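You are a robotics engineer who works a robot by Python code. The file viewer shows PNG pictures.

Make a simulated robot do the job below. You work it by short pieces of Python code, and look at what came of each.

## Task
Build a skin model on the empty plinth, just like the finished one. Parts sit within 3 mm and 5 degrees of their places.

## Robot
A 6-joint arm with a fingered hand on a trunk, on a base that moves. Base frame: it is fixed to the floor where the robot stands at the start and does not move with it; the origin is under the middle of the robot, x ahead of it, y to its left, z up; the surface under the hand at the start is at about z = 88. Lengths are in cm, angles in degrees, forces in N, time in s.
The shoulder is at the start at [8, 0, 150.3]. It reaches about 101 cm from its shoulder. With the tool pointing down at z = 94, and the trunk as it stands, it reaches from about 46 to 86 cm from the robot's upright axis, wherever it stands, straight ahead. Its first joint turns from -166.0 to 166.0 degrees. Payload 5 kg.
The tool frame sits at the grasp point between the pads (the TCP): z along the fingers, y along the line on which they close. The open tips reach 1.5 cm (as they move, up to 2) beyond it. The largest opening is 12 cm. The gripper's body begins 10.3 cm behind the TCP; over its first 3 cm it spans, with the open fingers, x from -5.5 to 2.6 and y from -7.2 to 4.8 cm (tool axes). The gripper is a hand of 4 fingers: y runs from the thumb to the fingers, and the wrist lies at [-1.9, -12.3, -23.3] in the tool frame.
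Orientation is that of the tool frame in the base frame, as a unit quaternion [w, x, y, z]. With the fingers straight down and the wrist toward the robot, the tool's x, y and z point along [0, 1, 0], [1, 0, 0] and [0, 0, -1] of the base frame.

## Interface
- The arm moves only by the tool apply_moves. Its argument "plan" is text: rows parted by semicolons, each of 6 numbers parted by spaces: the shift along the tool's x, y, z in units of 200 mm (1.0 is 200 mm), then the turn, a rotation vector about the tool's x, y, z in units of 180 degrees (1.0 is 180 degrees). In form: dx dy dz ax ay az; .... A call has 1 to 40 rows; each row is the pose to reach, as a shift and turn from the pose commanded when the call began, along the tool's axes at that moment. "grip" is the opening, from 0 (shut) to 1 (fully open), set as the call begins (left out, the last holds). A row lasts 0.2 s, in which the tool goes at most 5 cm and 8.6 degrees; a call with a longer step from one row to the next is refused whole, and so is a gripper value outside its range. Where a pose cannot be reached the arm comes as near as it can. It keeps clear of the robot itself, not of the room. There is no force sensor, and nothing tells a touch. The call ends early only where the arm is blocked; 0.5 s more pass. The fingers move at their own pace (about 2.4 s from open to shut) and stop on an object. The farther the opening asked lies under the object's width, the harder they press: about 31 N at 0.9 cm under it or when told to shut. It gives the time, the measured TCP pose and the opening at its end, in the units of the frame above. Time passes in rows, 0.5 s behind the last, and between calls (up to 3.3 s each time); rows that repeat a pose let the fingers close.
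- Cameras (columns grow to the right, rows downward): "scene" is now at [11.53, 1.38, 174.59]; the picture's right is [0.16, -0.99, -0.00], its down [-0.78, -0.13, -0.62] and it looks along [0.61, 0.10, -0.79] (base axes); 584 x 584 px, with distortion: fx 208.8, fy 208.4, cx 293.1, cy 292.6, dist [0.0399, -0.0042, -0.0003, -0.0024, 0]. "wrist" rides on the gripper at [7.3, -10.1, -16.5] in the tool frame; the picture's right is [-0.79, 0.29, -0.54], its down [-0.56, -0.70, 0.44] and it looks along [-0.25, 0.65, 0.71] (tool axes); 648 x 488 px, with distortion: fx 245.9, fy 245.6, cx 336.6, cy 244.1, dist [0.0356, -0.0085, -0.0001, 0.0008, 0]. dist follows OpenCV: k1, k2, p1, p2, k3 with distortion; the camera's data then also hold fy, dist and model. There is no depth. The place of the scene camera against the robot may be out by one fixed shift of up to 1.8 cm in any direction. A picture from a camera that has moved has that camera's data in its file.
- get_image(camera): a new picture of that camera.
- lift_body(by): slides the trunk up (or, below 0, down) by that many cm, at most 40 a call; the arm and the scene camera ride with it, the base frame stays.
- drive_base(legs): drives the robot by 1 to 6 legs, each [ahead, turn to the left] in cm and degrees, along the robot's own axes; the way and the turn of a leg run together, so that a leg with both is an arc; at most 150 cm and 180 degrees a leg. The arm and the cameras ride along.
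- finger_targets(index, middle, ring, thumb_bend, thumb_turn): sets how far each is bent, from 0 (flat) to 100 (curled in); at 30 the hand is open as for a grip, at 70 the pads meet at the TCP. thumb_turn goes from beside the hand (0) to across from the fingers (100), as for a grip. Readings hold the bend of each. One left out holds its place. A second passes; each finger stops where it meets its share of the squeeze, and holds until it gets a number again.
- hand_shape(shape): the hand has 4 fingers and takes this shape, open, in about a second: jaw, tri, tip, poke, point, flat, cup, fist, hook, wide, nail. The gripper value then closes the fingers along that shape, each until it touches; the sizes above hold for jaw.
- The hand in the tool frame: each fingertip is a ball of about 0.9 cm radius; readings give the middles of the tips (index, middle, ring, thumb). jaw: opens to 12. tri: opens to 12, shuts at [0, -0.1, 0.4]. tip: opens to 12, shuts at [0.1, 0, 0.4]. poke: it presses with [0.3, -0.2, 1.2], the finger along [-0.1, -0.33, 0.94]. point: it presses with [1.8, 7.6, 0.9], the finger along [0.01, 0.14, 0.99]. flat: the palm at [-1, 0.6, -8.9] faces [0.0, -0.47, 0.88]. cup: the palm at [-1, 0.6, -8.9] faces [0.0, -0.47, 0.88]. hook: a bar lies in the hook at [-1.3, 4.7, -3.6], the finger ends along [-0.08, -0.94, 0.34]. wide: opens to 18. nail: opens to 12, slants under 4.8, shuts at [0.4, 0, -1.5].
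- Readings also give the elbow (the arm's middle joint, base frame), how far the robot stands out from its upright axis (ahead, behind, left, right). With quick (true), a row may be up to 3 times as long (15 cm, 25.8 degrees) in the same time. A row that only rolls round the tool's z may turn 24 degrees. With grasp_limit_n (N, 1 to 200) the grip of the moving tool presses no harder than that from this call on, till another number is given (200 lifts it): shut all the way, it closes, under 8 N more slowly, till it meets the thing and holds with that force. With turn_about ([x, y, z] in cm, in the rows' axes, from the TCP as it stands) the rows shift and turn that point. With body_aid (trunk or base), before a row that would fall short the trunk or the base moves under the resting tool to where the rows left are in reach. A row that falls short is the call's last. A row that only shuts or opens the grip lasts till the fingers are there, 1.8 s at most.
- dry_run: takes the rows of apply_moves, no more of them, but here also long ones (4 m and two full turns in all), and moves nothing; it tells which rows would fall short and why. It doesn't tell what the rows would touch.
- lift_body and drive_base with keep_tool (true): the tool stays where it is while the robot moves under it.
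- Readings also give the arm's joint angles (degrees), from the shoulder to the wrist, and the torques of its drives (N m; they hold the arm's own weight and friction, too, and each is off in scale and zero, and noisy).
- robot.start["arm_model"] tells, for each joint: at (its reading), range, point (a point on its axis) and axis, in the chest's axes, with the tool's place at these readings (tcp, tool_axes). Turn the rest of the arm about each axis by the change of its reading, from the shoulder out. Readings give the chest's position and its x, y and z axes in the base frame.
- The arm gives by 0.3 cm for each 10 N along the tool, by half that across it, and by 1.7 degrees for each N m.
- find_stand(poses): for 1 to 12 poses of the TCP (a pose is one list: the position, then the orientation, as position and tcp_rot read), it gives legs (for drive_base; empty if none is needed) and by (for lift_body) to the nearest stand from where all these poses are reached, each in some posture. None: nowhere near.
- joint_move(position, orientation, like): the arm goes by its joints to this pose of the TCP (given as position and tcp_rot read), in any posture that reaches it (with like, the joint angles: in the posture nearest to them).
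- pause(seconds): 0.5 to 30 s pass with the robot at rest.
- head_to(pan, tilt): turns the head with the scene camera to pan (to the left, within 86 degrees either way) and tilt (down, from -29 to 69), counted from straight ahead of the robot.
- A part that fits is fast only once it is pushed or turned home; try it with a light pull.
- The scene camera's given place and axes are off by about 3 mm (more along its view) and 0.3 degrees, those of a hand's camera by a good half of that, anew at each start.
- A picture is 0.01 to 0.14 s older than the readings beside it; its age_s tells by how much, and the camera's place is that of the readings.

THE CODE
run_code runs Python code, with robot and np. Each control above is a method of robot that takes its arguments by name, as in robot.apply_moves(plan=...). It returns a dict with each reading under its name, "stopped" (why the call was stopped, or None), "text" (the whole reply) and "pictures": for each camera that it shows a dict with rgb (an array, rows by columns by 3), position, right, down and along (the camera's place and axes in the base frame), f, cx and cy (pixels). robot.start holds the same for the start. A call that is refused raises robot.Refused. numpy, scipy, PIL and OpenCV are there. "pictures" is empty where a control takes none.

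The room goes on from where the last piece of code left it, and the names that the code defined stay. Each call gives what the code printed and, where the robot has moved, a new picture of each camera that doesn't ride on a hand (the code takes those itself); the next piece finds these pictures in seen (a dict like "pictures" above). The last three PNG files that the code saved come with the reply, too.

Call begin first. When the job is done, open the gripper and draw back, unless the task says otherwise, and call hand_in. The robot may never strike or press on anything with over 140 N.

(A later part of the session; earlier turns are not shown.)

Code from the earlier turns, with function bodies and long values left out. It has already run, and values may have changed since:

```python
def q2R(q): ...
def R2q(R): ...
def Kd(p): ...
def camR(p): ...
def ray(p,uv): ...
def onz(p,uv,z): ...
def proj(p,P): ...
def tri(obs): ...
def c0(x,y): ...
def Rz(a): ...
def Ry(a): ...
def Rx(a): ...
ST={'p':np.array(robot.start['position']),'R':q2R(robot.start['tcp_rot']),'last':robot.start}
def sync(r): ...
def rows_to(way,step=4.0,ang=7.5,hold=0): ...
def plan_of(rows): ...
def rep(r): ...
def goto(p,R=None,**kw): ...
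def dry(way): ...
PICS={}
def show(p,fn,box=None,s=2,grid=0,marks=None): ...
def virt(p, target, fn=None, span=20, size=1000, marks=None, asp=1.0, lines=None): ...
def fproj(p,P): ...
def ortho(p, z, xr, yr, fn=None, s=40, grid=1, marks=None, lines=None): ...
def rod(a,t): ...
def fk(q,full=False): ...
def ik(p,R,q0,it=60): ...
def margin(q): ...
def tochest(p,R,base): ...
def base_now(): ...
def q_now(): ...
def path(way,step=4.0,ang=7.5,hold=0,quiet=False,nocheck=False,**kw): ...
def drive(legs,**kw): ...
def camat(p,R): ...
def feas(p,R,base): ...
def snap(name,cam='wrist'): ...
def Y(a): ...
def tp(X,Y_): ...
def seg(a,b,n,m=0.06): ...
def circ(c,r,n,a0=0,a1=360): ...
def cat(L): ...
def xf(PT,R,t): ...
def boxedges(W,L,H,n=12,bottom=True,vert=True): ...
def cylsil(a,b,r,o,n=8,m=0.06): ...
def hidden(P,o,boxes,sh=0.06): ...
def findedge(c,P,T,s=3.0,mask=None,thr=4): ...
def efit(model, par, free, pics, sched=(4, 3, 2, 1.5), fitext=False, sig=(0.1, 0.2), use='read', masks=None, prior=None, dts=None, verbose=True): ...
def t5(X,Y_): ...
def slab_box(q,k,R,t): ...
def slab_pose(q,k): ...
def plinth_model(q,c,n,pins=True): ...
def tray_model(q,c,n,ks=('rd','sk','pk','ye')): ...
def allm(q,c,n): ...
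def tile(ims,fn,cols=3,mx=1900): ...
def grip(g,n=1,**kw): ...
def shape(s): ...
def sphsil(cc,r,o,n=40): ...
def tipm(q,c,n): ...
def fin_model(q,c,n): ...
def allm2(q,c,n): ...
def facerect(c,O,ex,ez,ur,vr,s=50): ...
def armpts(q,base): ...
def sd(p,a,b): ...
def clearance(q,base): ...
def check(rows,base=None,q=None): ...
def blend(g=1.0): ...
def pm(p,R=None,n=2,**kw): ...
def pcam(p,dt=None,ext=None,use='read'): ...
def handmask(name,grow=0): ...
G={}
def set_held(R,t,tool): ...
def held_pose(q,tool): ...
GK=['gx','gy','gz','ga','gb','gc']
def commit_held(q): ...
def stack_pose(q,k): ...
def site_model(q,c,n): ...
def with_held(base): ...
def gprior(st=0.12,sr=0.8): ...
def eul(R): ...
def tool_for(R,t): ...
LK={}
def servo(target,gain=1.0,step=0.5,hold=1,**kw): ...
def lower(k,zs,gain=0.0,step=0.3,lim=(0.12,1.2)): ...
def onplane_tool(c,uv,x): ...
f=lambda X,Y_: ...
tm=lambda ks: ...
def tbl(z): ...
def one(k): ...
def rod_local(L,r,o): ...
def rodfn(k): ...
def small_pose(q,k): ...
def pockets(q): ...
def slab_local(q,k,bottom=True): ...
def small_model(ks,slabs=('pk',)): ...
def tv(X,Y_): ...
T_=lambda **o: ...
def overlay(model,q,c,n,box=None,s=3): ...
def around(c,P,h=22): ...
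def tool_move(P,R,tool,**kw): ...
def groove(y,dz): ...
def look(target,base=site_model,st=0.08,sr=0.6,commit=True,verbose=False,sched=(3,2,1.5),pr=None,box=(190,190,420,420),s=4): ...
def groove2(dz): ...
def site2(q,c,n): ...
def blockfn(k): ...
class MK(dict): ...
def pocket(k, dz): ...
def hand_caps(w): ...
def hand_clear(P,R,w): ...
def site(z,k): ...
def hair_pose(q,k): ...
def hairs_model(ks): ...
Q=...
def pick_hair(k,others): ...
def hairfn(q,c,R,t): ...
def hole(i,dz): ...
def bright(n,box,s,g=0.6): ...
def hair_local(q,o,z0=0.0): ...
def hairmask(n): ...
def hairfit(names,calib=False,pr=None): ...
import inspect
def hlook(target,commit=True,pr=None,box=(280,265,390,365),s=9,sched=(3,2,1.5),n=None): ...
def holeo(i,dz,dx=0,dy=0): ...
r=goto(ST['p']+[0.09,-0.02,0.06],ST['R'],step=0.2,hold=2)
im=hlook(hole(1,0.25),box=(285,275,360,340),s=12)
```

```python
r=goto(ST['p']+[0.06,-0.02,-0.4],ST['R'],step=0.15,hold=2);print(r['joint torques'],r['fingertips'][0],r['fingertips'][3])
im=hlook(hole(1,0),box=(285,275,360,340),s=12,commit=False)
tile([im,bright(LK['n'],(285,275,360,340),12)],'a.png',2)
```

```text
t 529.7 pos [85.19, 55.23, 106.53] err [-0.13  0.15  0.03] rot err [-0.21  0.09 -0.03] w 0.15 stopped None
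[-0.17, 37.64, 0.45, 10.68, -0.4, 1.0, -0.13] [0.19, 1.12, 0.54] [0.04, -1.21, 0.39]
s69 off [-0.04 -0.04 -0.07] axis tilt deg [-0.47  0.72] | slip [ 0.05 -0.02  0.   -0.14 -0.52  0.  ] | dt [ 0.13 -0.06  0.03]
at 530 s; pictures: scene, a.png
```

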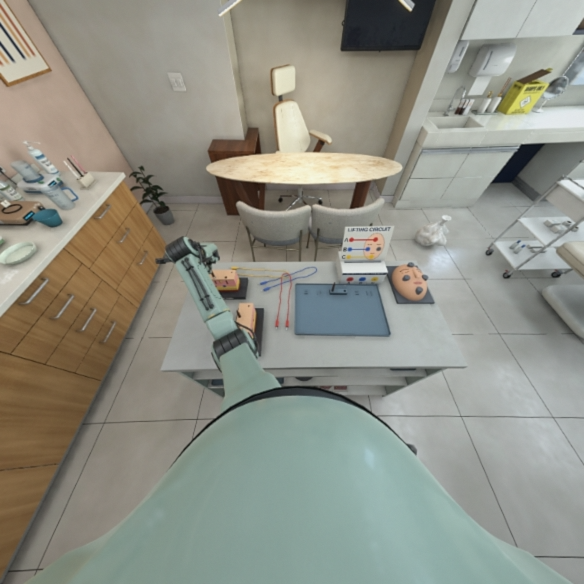

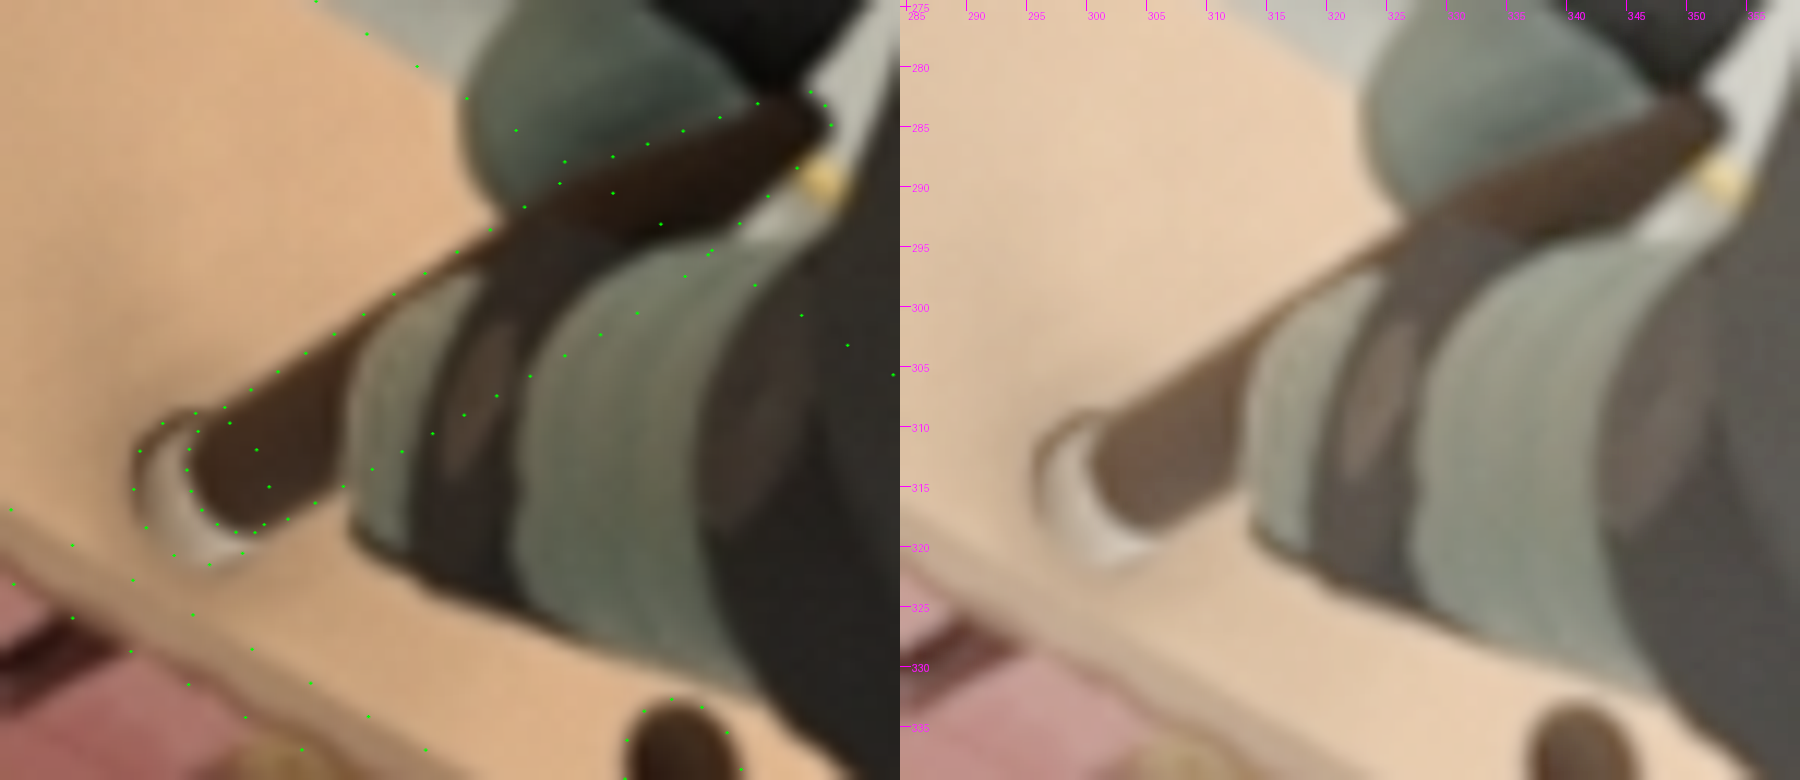

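```python
r=path([(ST['p']+[0.1,-0.05,-0.1],ST['R']),(ST['p']+[0.12,-0.06,-0.5],ST['R'])],step=0.15,hold=2);print(r['joint torques'],r['fingertips'][0],r['fingertips'][3])
im=hlook(hole(1,0),box=(285,275,360,340),s=12,commit=False)
tile([im,bright(LK['n'],(285,275,360,340),12)],'a.png',2)
```

```text
t 531.0 pos [85.51, 55.11, 106.09] err [0.07 0.09 0.09] rot err [-0.21  0.09 -0.03] w 0.15 stopped None
[-0.92, 38.3, 0.76, 11.98, -0.42, 1.07, -0.18] [0.19, 1.12, 0.54] [0.04, -1.21, 0.39]
s70 off [ 0.07 -0.14 -0.65] axis tilt deg [0.17 0.49] | slip [-0.01  0.    0.    0.05  0.05 -0.  ] | dt [ 0.01 -0.09 -0.04]
at 531 s; pictures: scene, a.png
```

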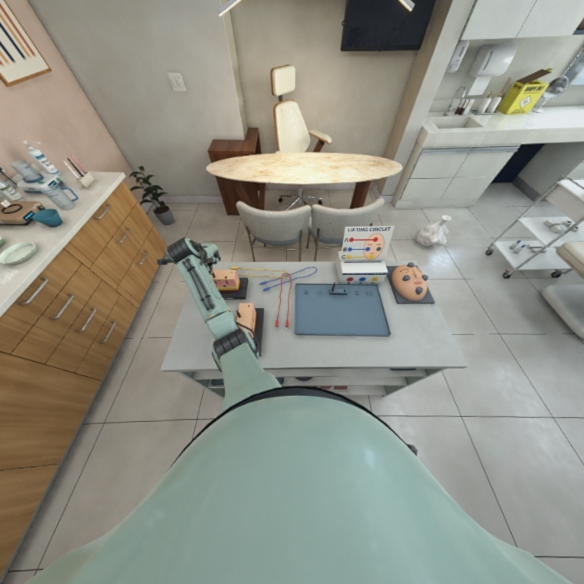

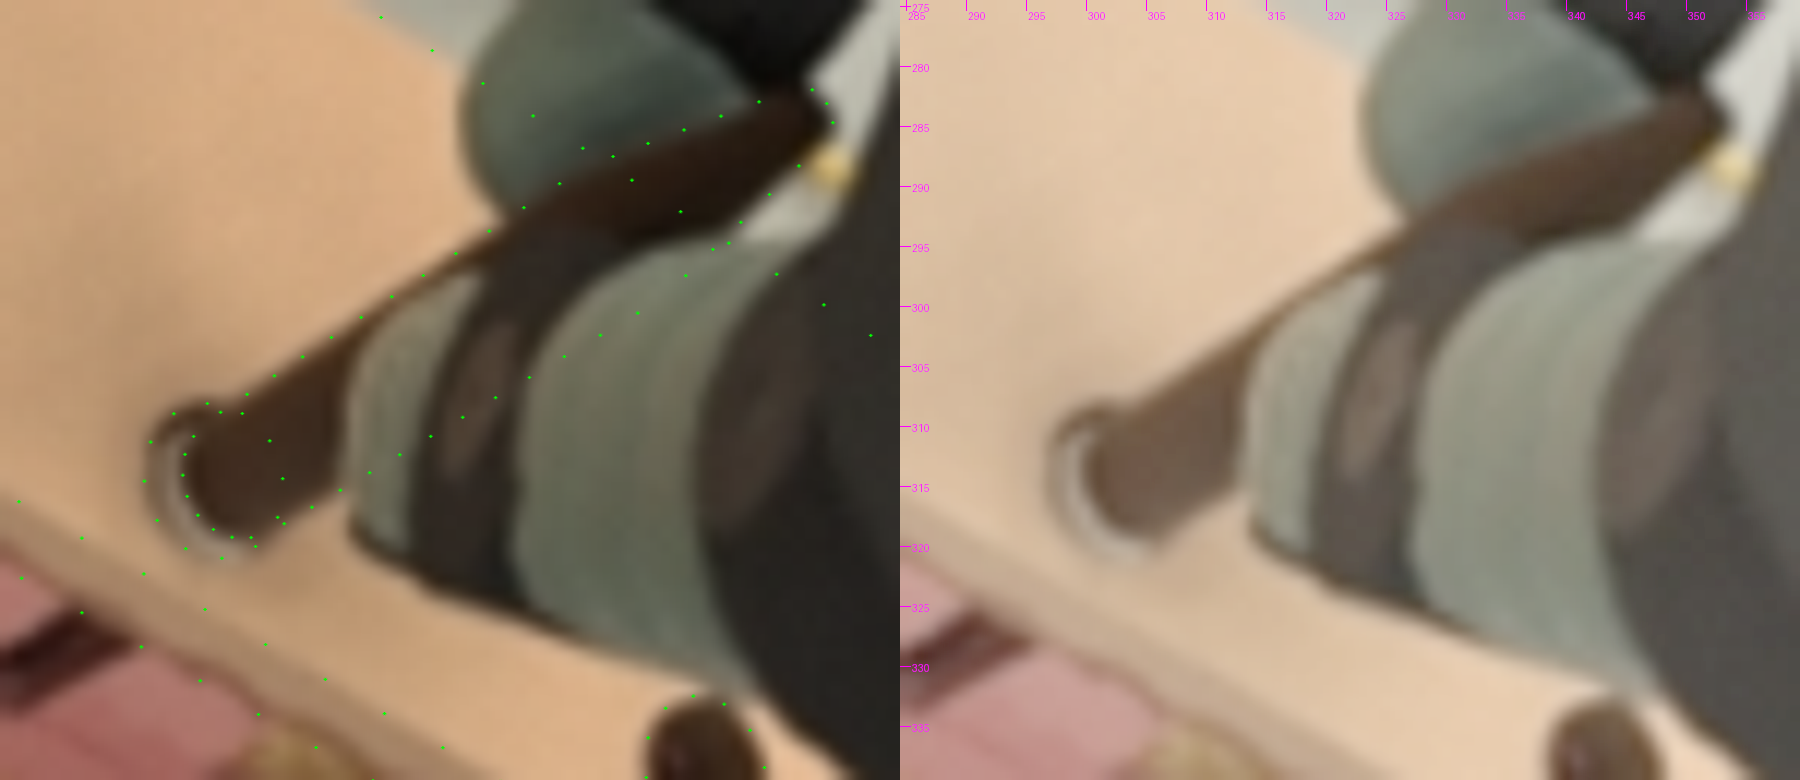

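```python
def hstep(i,dz,gain=0.6):
    Rt,tt=hole(i,0);Rh,th=LK['obj'];d=(tt-th)*gain;d[2]=0;d=np.clip(d,-0.08,0.08)
    r=path([(ST['p']+d+[0,0,-0.1],ST['R']),(ST['p']+d+[0,0,dz],ST['R'])],step=0.2,hold=2);print(r['joint torques'],r['fingertips'][0],r['fingertips'][3])
    return hlook(hole(i,0),box=(285,275,360,340),s=12,commit=False)
im=hstep(1,-0.6);n1=LK['n']
im2=hstep(1,-0.6)
tile([im,bright(n1,(285,275,360,340),12),im2,bright(LK['n'],(285,275,360,340),12)],'a.png',2)
```

```text
t 532.3 pos [85.52, 55.1, 105.34] err [ 0.11  0.   -0.06] rot err [-0.21  0.09 -0.03] w 0.15 stopped None
[-0.4, 38.39, 1.06, 12.21, -0.37, 1.01, -0.14] [0.19, 1.12, 0.54] [0.04, -1.21, 0.39]
s71 off [ 0.12 -0.   -1.21] axis tilt deg [0.02 0.47] | slip [ 0.01  0.01  0.    0.13 -0.07  0.  ] | dt [ 0.03 -0.    0.06]
t 533.6 pos [85.32, 55.05, 104.8] err [-0.02 -0.05  0.  ] rot err [-0.21  0.09 -0.03] w 0.15 stopped None
[-0.39, 38.93, 0.95, 11.58, -0.41, 1.08, -0.19] [0.19, 1.12, 0.54] [0.04, -1.21, 0.39]
s72 off [-0.02 -0.02 -1.8 ] axis tilt deg [-0.3   0.05] | slip [ 0.03  0.05  0.    0.49 -0.4   0.  ] | dt [0.11 0.06 0.06]
at 534 s; pictures: scene, a.png
```

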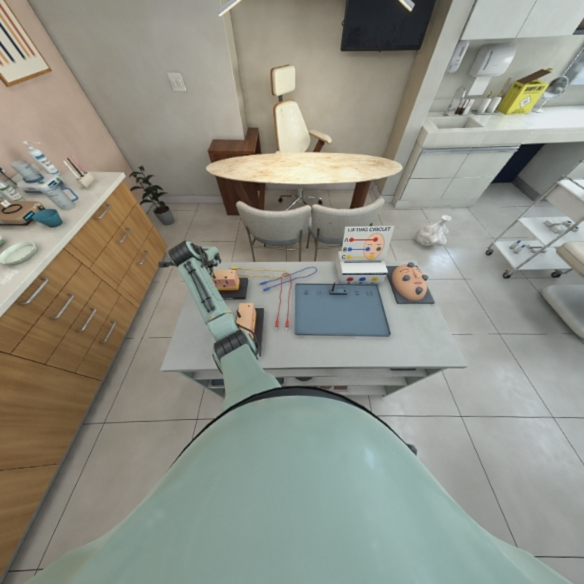

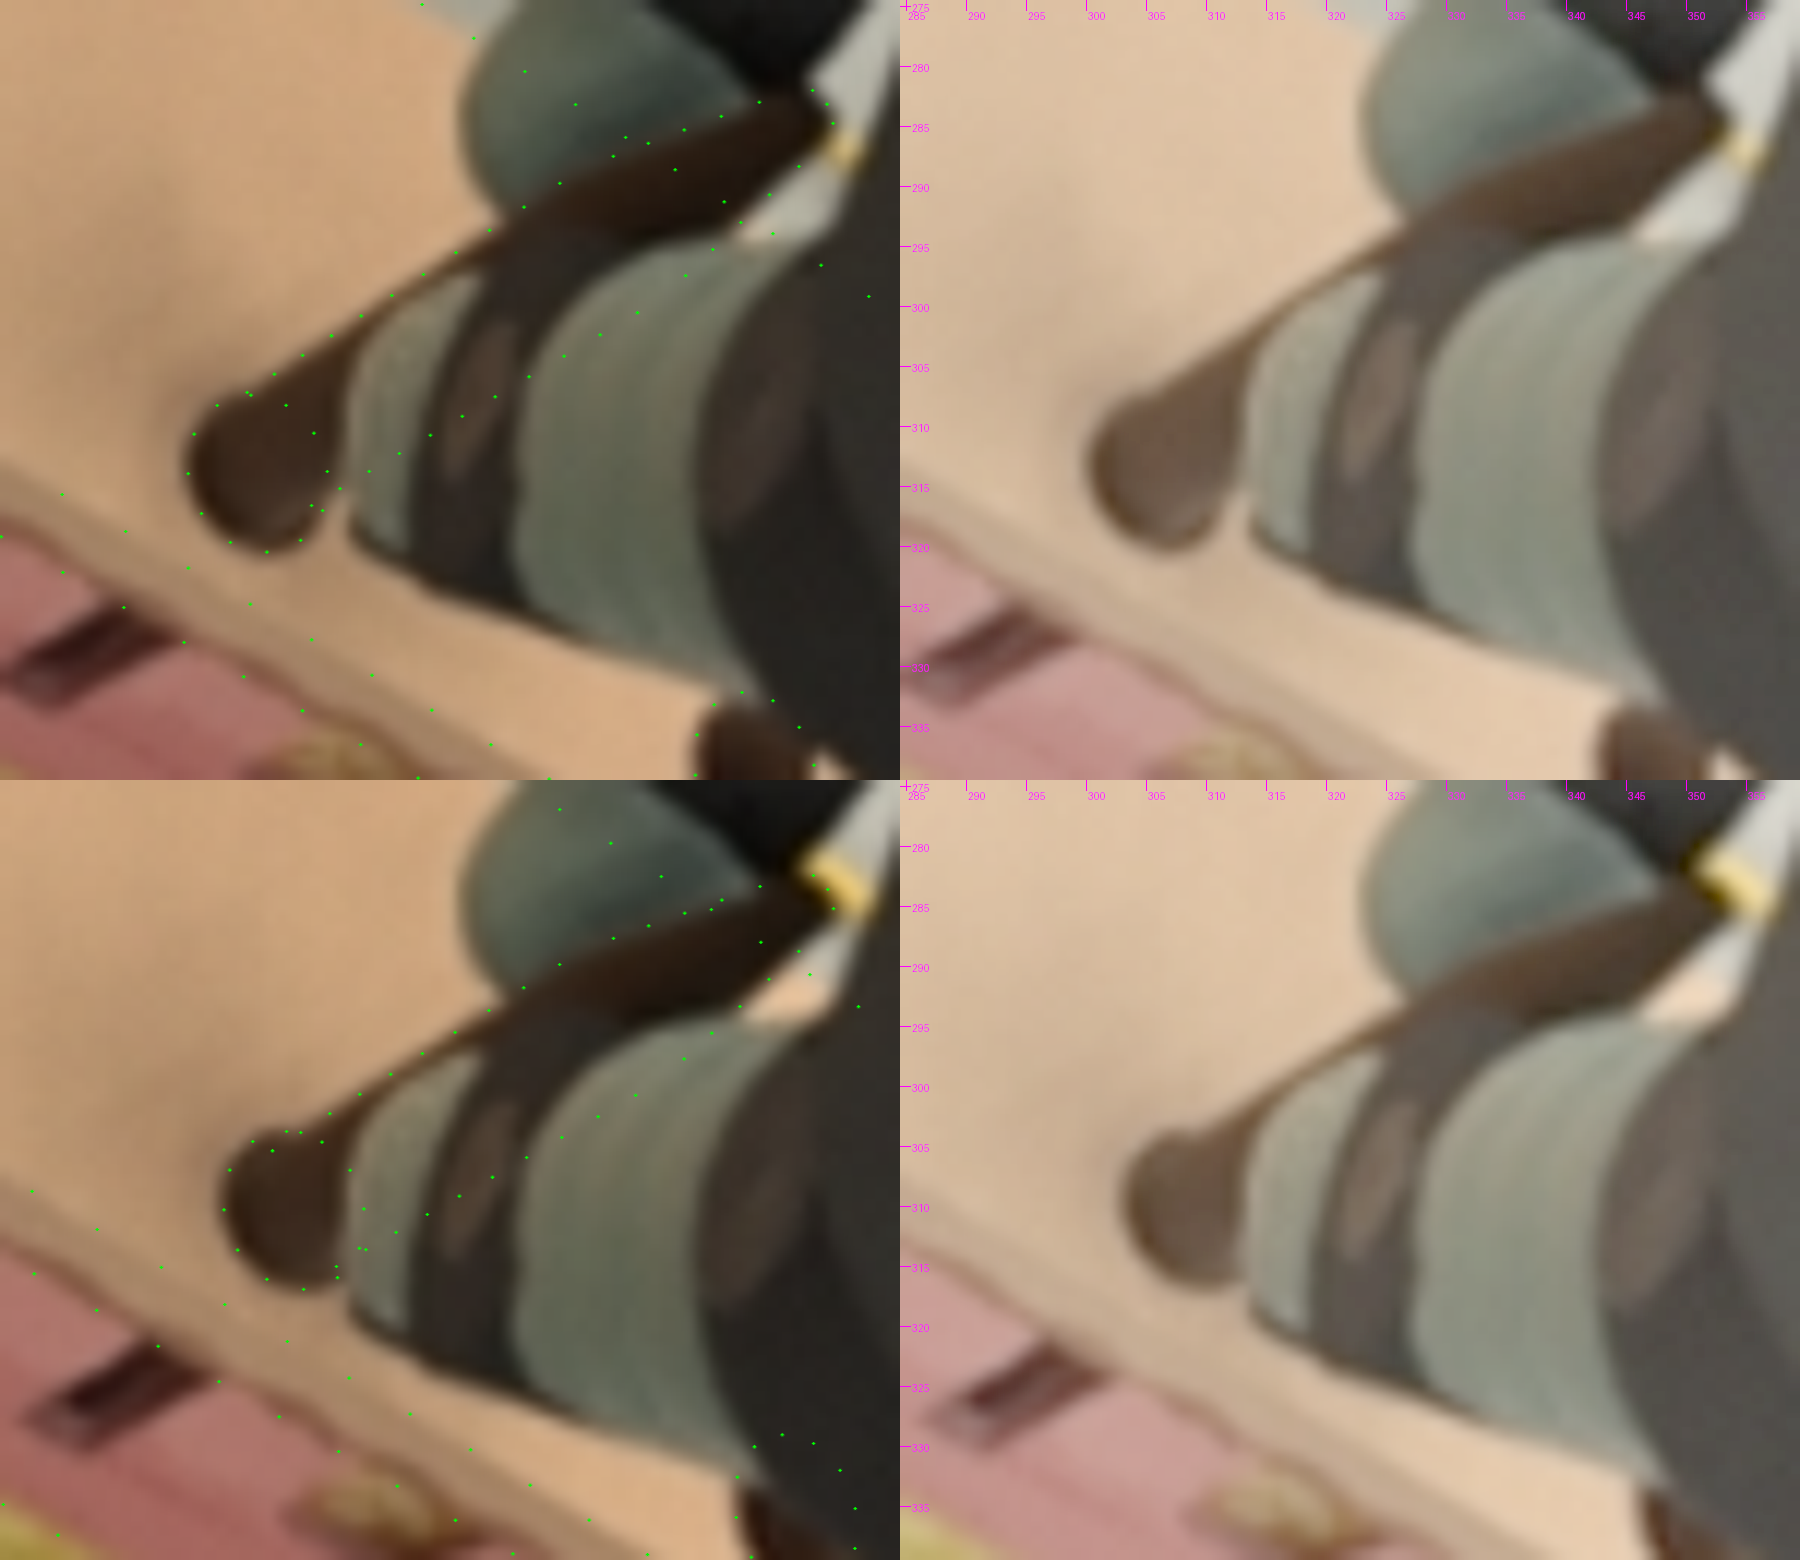

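```python
im=hstep(1,-0.7);n1=LK['n']
im2=hstep(1,-0.7)
tile([im,bright(n1,(265,275,360,350),9),im2,bright(LK['n'],(265,275,360,350),9)],'a.png',2)
```

```text
t 534.9 pos [85.28, 55.1, 104.11] err [-0.07 -0.01  0.01] rot err [-0.21  0.09 -0.03] w 0.13 stopped None
[-0.34, 37.99, 0.16, 12.72, -0.45, 1.05, -0.13] [0.19, 1.12, 0.54] [0.04, -1.21, 0.39]
s73 off [-0.03 -0.01 -2.49] axis tilt deg [-0.33  0.29] | slip [-0.    0.01 -0.    0.29 -0.42  0.  ] | dt [0.12 0.04 0.06]
t 536.2 pos [85.3, 55.18, 103.32] err [-0.07  0.06 -0.08] rot err [-0.12  0.17 -0.03] w 0.06 stopped None
[-0.37, 37.81, 0.98, 12.43, -0.48, 0.97, -0.12] [0.19, 1.12, 0.54] [0.04, -1.21, 0.39]
s74 off [ 0.02 -0.02 -3.23] axis tilt deg [-0.54  0.28] | slip [ 0.    0.04 -0.    0.27 -0.66  0.  ] | dt [ 0.12 -0.08  0.08]
at 536 s; pictures: scene, a.png
```

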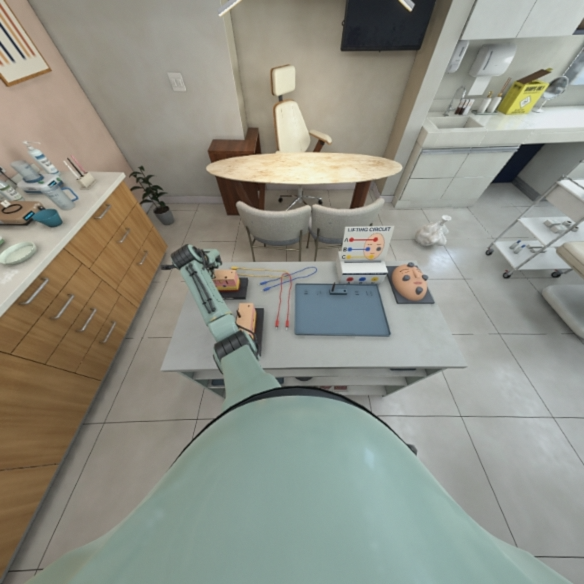

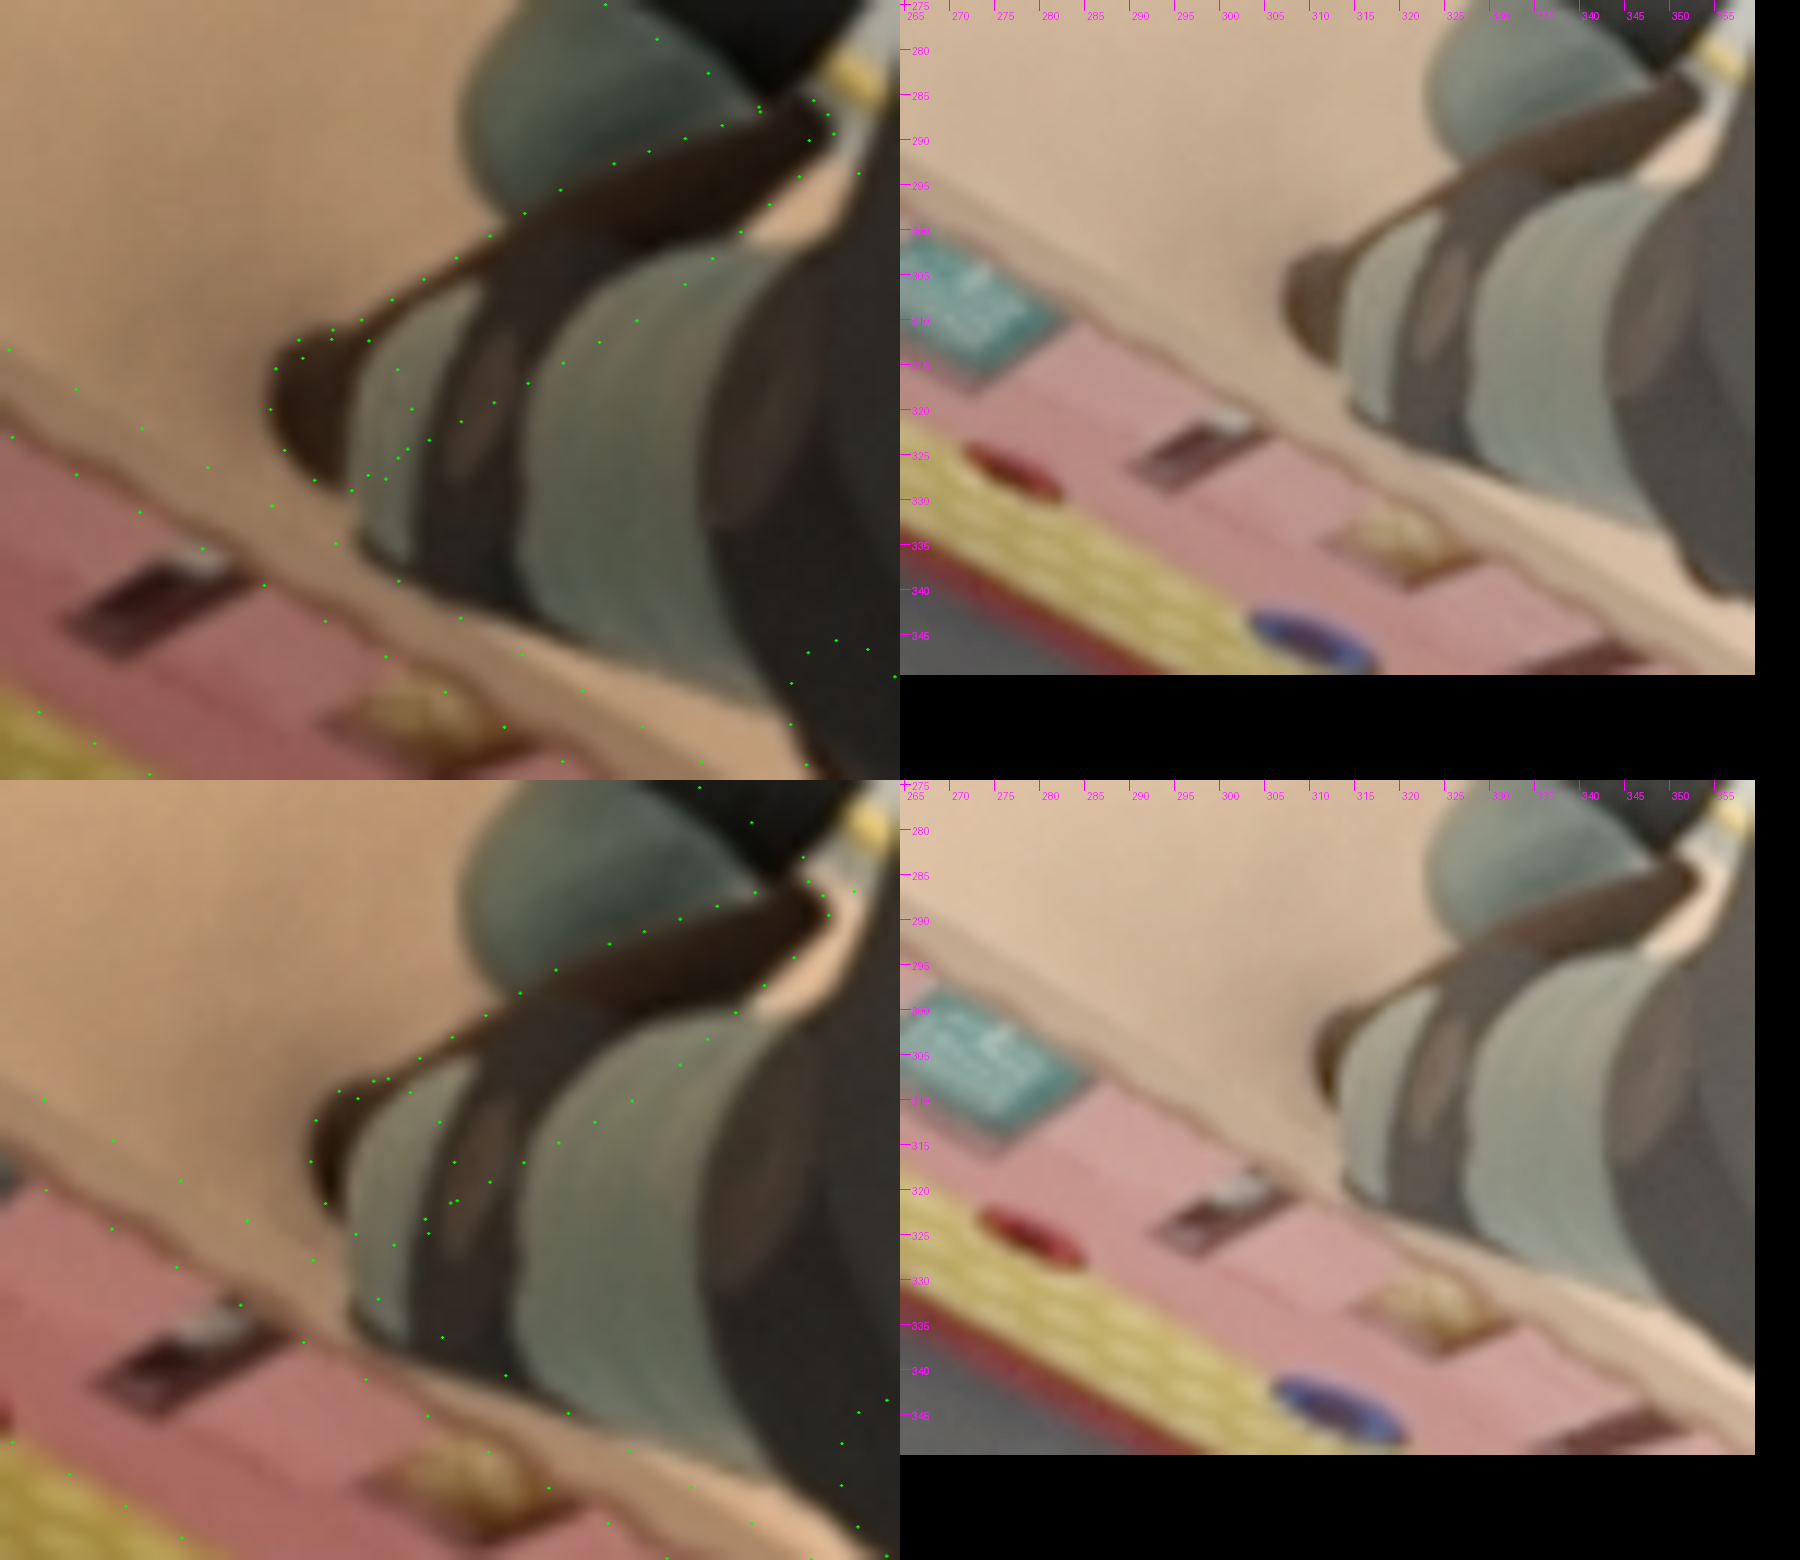

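```python
im=hstep(1,-0.4);n1=LK['n']
im2=hstep(1,-0.3)
tile([im,bright(n1,(285,275,360,340),12),im2,bright(LK['n'],(285,275,360,340),12)],'a.png',2)
```

```text
t 537.3 pos [85.31, 55.23, 102.98] err [-0.05  0.1  -0.02] rot err [-0.12  0.17 -0.03] w 0.06 stopped None
[-0.33, 38.1, 0.63, 12.36, -0.44, 1.03, -0.13] [0.19, 1.12, 0.54] [0.04, -1.21, 0.39]
s75 off [ 0.01  0.05 -3.59] axis tilt deg [-0.6   0.54] | slip [-0.01  0.03 -0.    0.03 -0.71 -0.  ] | dt [ 0.14 -0.02  0.06]
t 538.5 pos [85.31, 55.14, 102.9] err [-0.04  0.04  0.2 ] rot err [-0.05 -0.08 -0.03] w 0.03 stopped None
[-0.52, 35.22, 0.77, 9.96, -0.39, 0.7, -0.23] [0.19, 1.12, 0.54] [0.04, -1.21, 0.39]
s76 off [ 0.01 -0.05 -3.8 ] axis tilt deg [-0.28  0.36] | slip [-0.01 -0.01 -0.    0.17 -0.29 -0.  ] | dt [ 0.12 -0.03 -0.02]
at 539 s; pictures: scene, a.png
```

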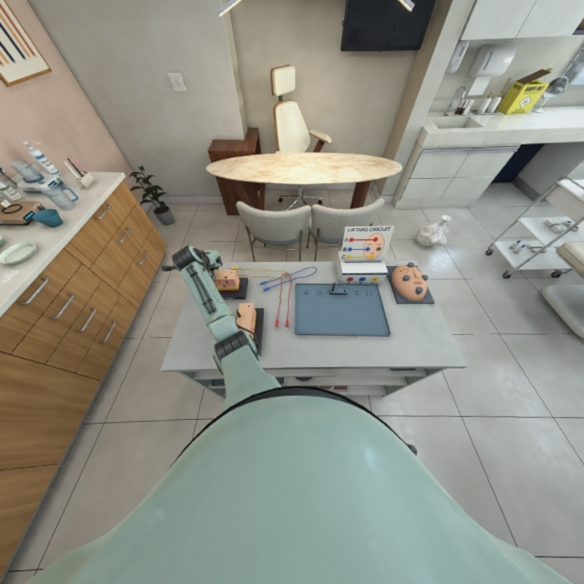

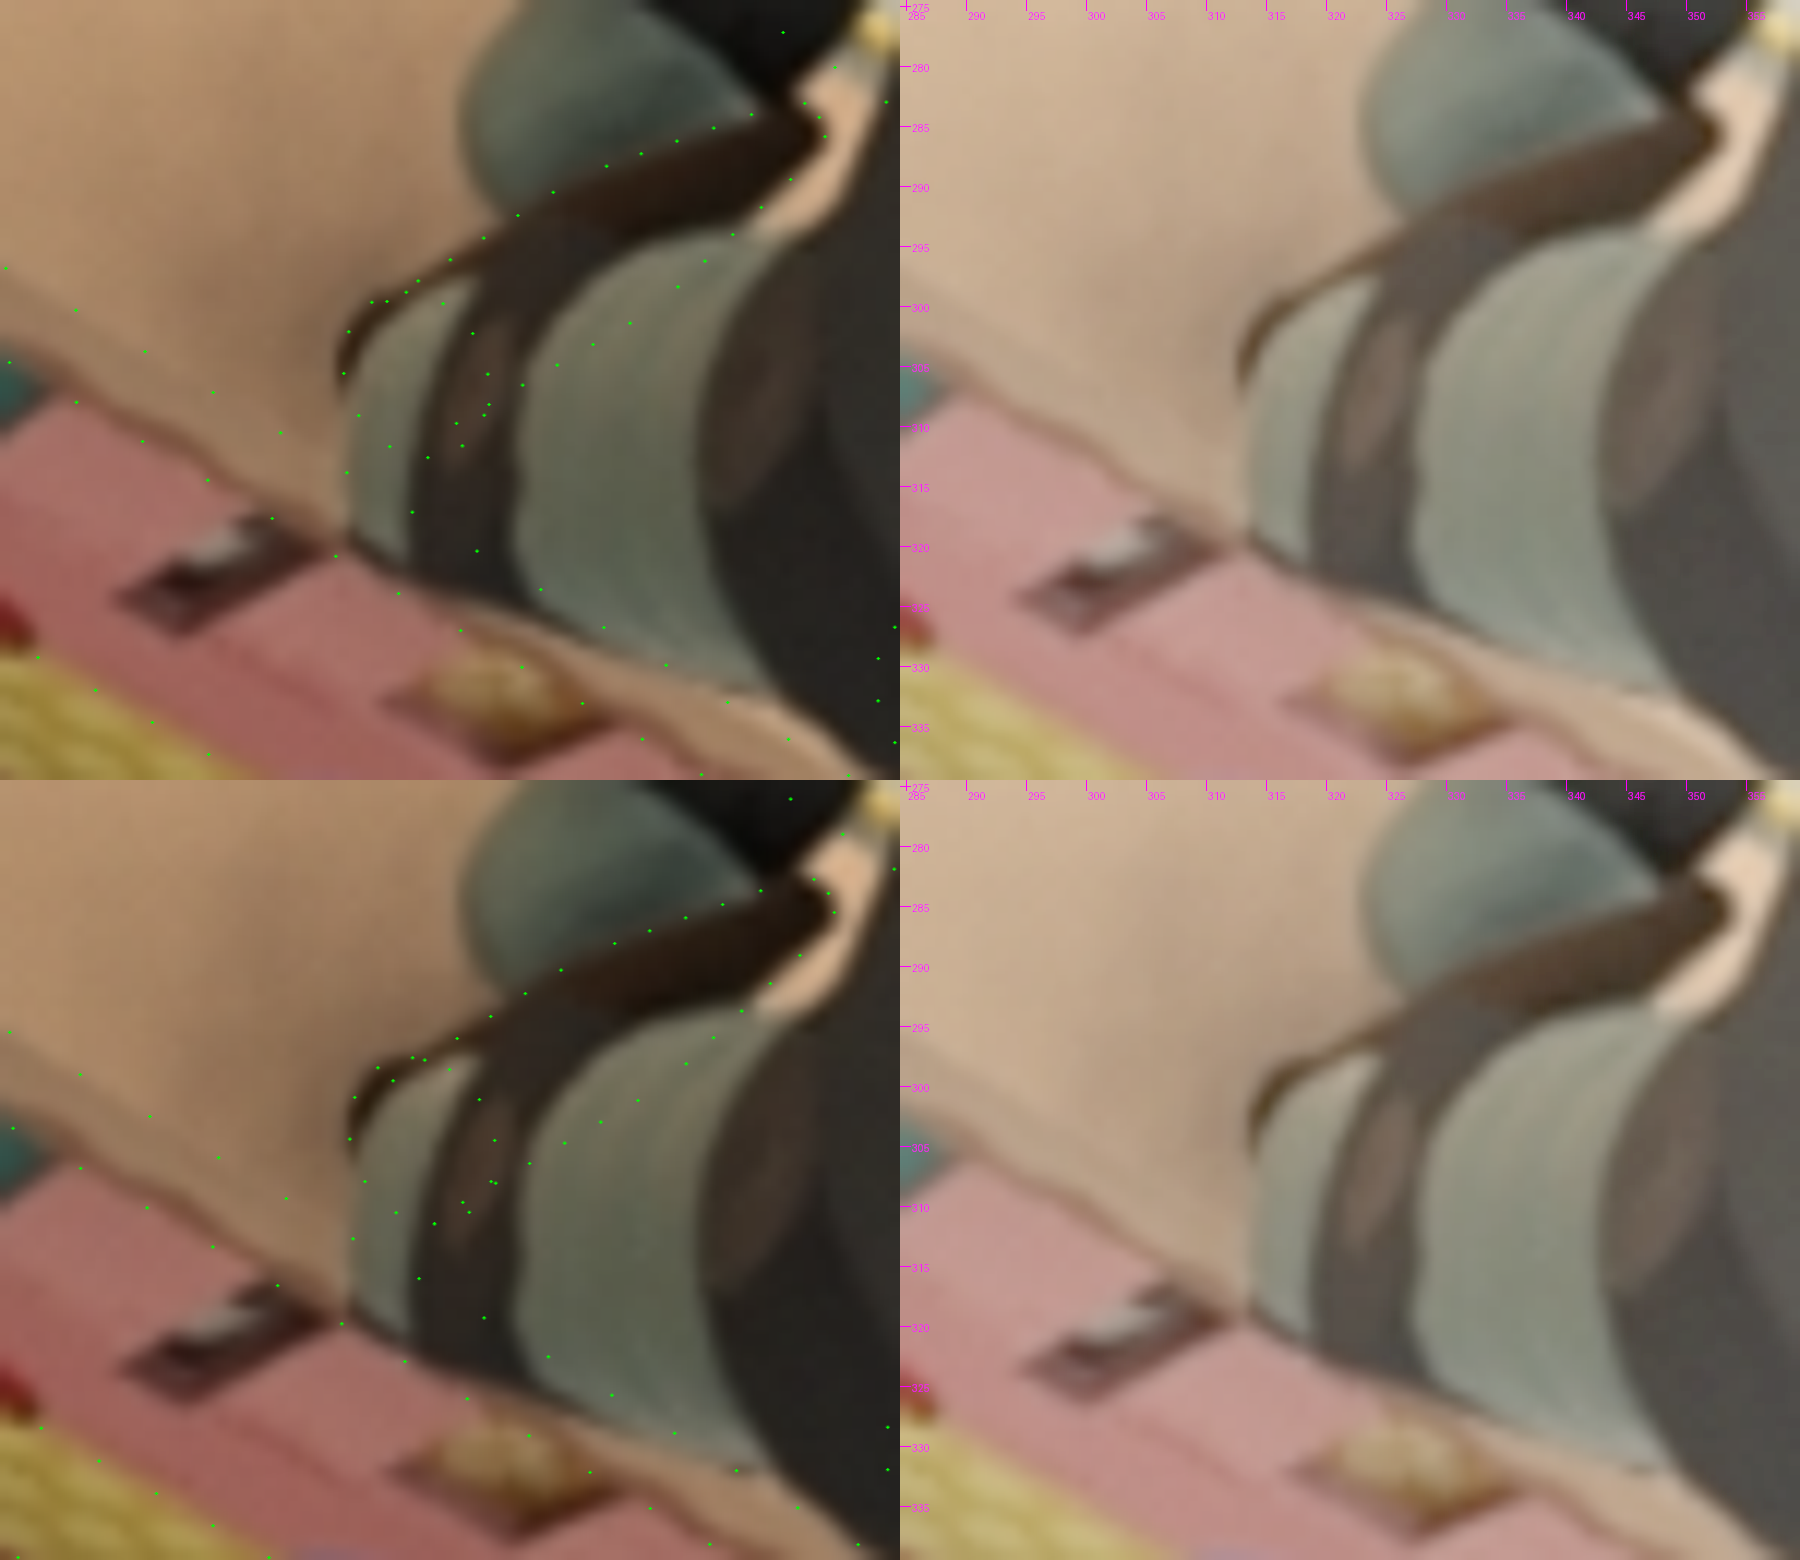

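```python
r=goto(ST['p']+[0,0,0.15],ST['R'],step=0.2,hold=1,quiet=True)
r=grip(2.6/12,6);print(r['width'],r['fingertips'][0],r['fingertips'][3]);snap('h1r')
r=goto(ST['p']+[0,0,2.0],ST['R'],step=0.5,hold=1);snap('h1s')
r=goto(ST['p']+[0,0,5.0],ST['R'],step=1,hold=1);snap('h1t')
tile([bright(n,(250,250,380,370),4) for n in('h1r','h1s','h1t')],'a.png',3)
```

```text
2.72 [0.09, 2.16, 0.59] [0.0, -2.37, 0.25]
t 542.6 pos [85.16, 55.19, 104.85] err [-0.19  0.09  0.  ] rot err [-0.04  0.08 -0.03] w 2.72 stopped None
t 544.1 pos [85.29, 55.37, 109.91] err [-0.06  0.27  0.06] rot err [-0.04  0.08 -0.03] w 2.72 stopped None
at 544 s; pictures: scene, a.png
```

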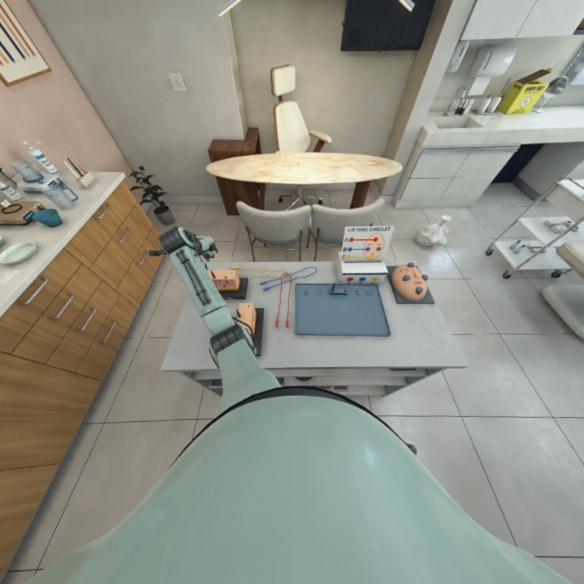

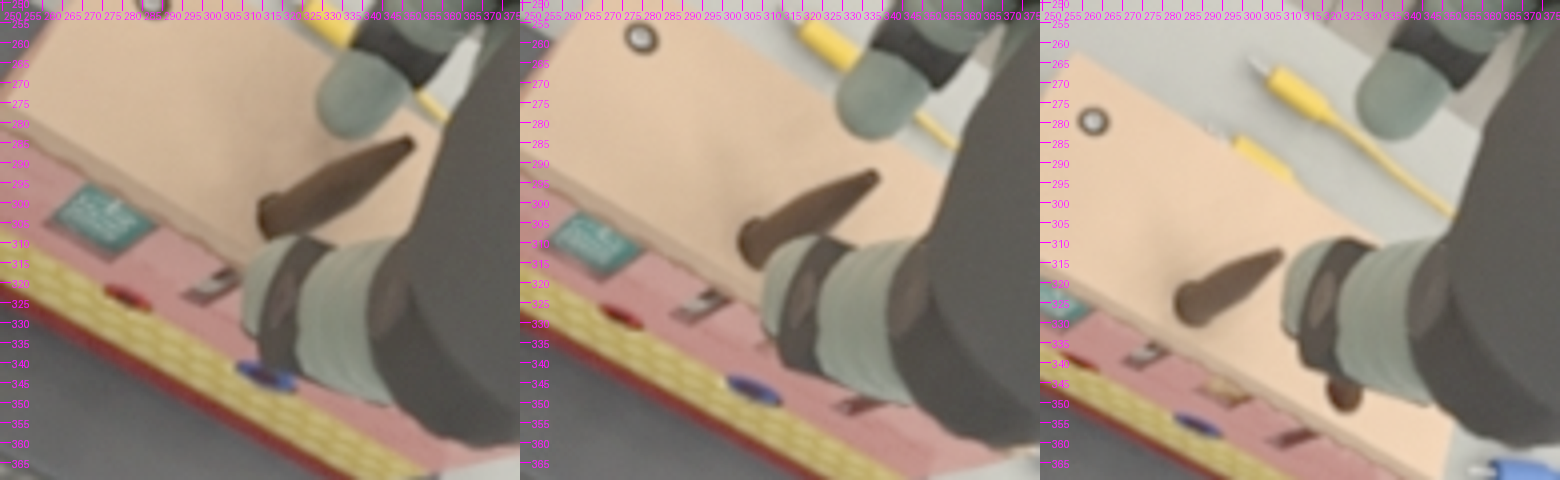

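```python
R=Y(-4)
path([([85.3,55,112.5],R),([84,46,112.5],R),([80,25,111],R),([72,0,104],R)])
ims,ch=pick_hair('ha',[])
tile(ims,'a.png',2);print(ch is not None)
```

```text
t 548.1 pos [71.88, 0.34, 104.06] err [-0.12  0.34  0.06] rot err [ 0.16 -0.17  0.03] w 2.72 stopped None
[0.03 2.01 0.49] [-0.02 -2.05  0.41]
t 550.5 pos [80.61, 0.38, 101.93] err [-0.14 -0.08  0.1 ] rot err [-0.23  0.41  0.03] w 2.1 stopped None
t 552.6 pos [80.8, 0.58, 99.46] err [0.05 0.12 0.13] rot err [-0.23  0.25  0.11] w 2.1 stopped None

ha1 82 mad 0.06 [ 0.05 -0.02 -0.02  0.   -0.06  0.02]
[0.06 0.08 4.56]
t 554.4 pos [80.71, 0.44, 95.32] err [ 0.02  0.07 -0.05] rot err [ 0.25 -0.06 -0.02] w 2.1 stopped None

ha2 47 mad 0.04 [ 0.02  0.03 -0.01 -0.   -0.    0.02]
[-0.03  0.02  0.46]
t 555.2 pos [80.79, 0.41, 94.88] err [ 0.07  0.06 -0.04] rot err [ 0.06 -0.32  0.05] w 2.1 stopped None

ha3 46 mad 0.07 [-0.   -0.   -0.01 -0.01  0.    0.03]
[ 0.04 -0.05  0.03]
True
at 555 s; pictures: scene, a.png
```

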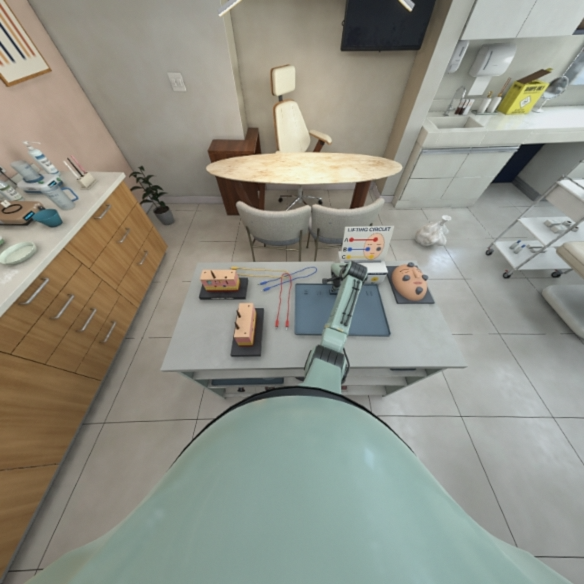

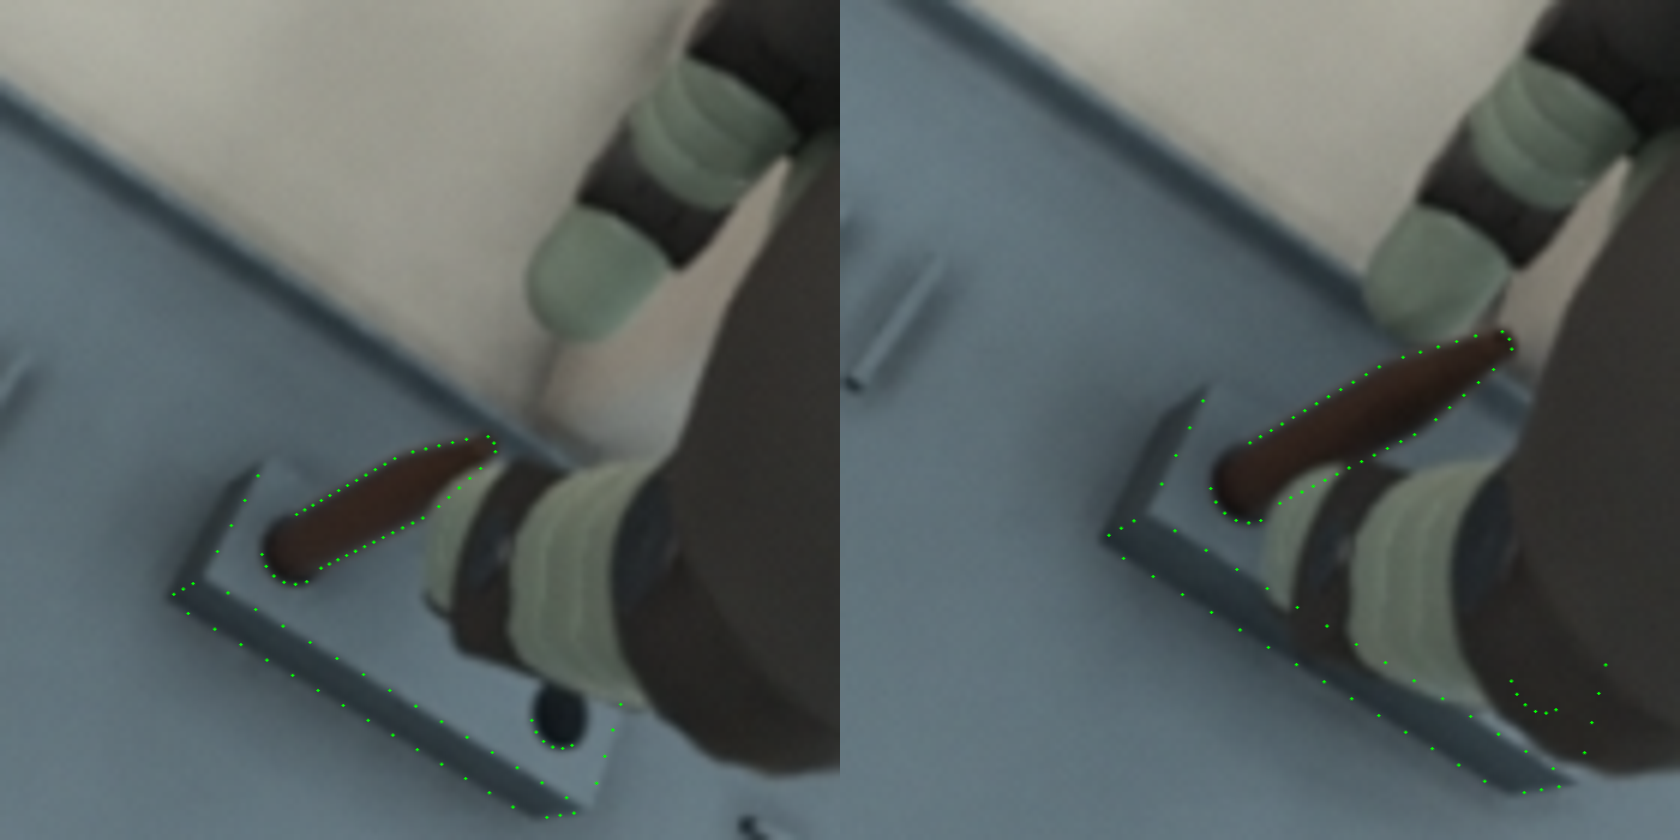

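```python
set_held(Rz(-4),hair_pose(Q,'ha')[1],ch['tool']);print(G['t'])
r=grip(0,8,grasp_limit_n=6);print(r['width'],r['fingertips'][0],r['fingertips'][3],r['joint torques']);snap('ha4')
q,ims=hairfit(['ha4']);print([round(q[k],2) for k in GK])
tile(ims+[bright('ha4',(288,272,362,332),12)],'a.png',2)
```

```text
[ 0.13 -0.13  6.11]
0.32 [0.26, 1.06, 0.49] [0.02, -1.39, 0.44] [-0.72, 33.6, 1.17, 11.72, 0.73, 1.0, -0.15]
gx=-0.03(0.06) gy=-0.05(0.05) gz=0.00(0.03) ga=-0.15(0.46) gb=1.28(0.78) gc=0.00(0.01)
ha4 12 mad 0.16 None
[np.float64(-0.03), np.float64(-0.05), np.float64(0.0), np.float64(-0.15), np.float64(1.28), np.float64(0.0)]
at 558 s; pictures: scene, a.png
```

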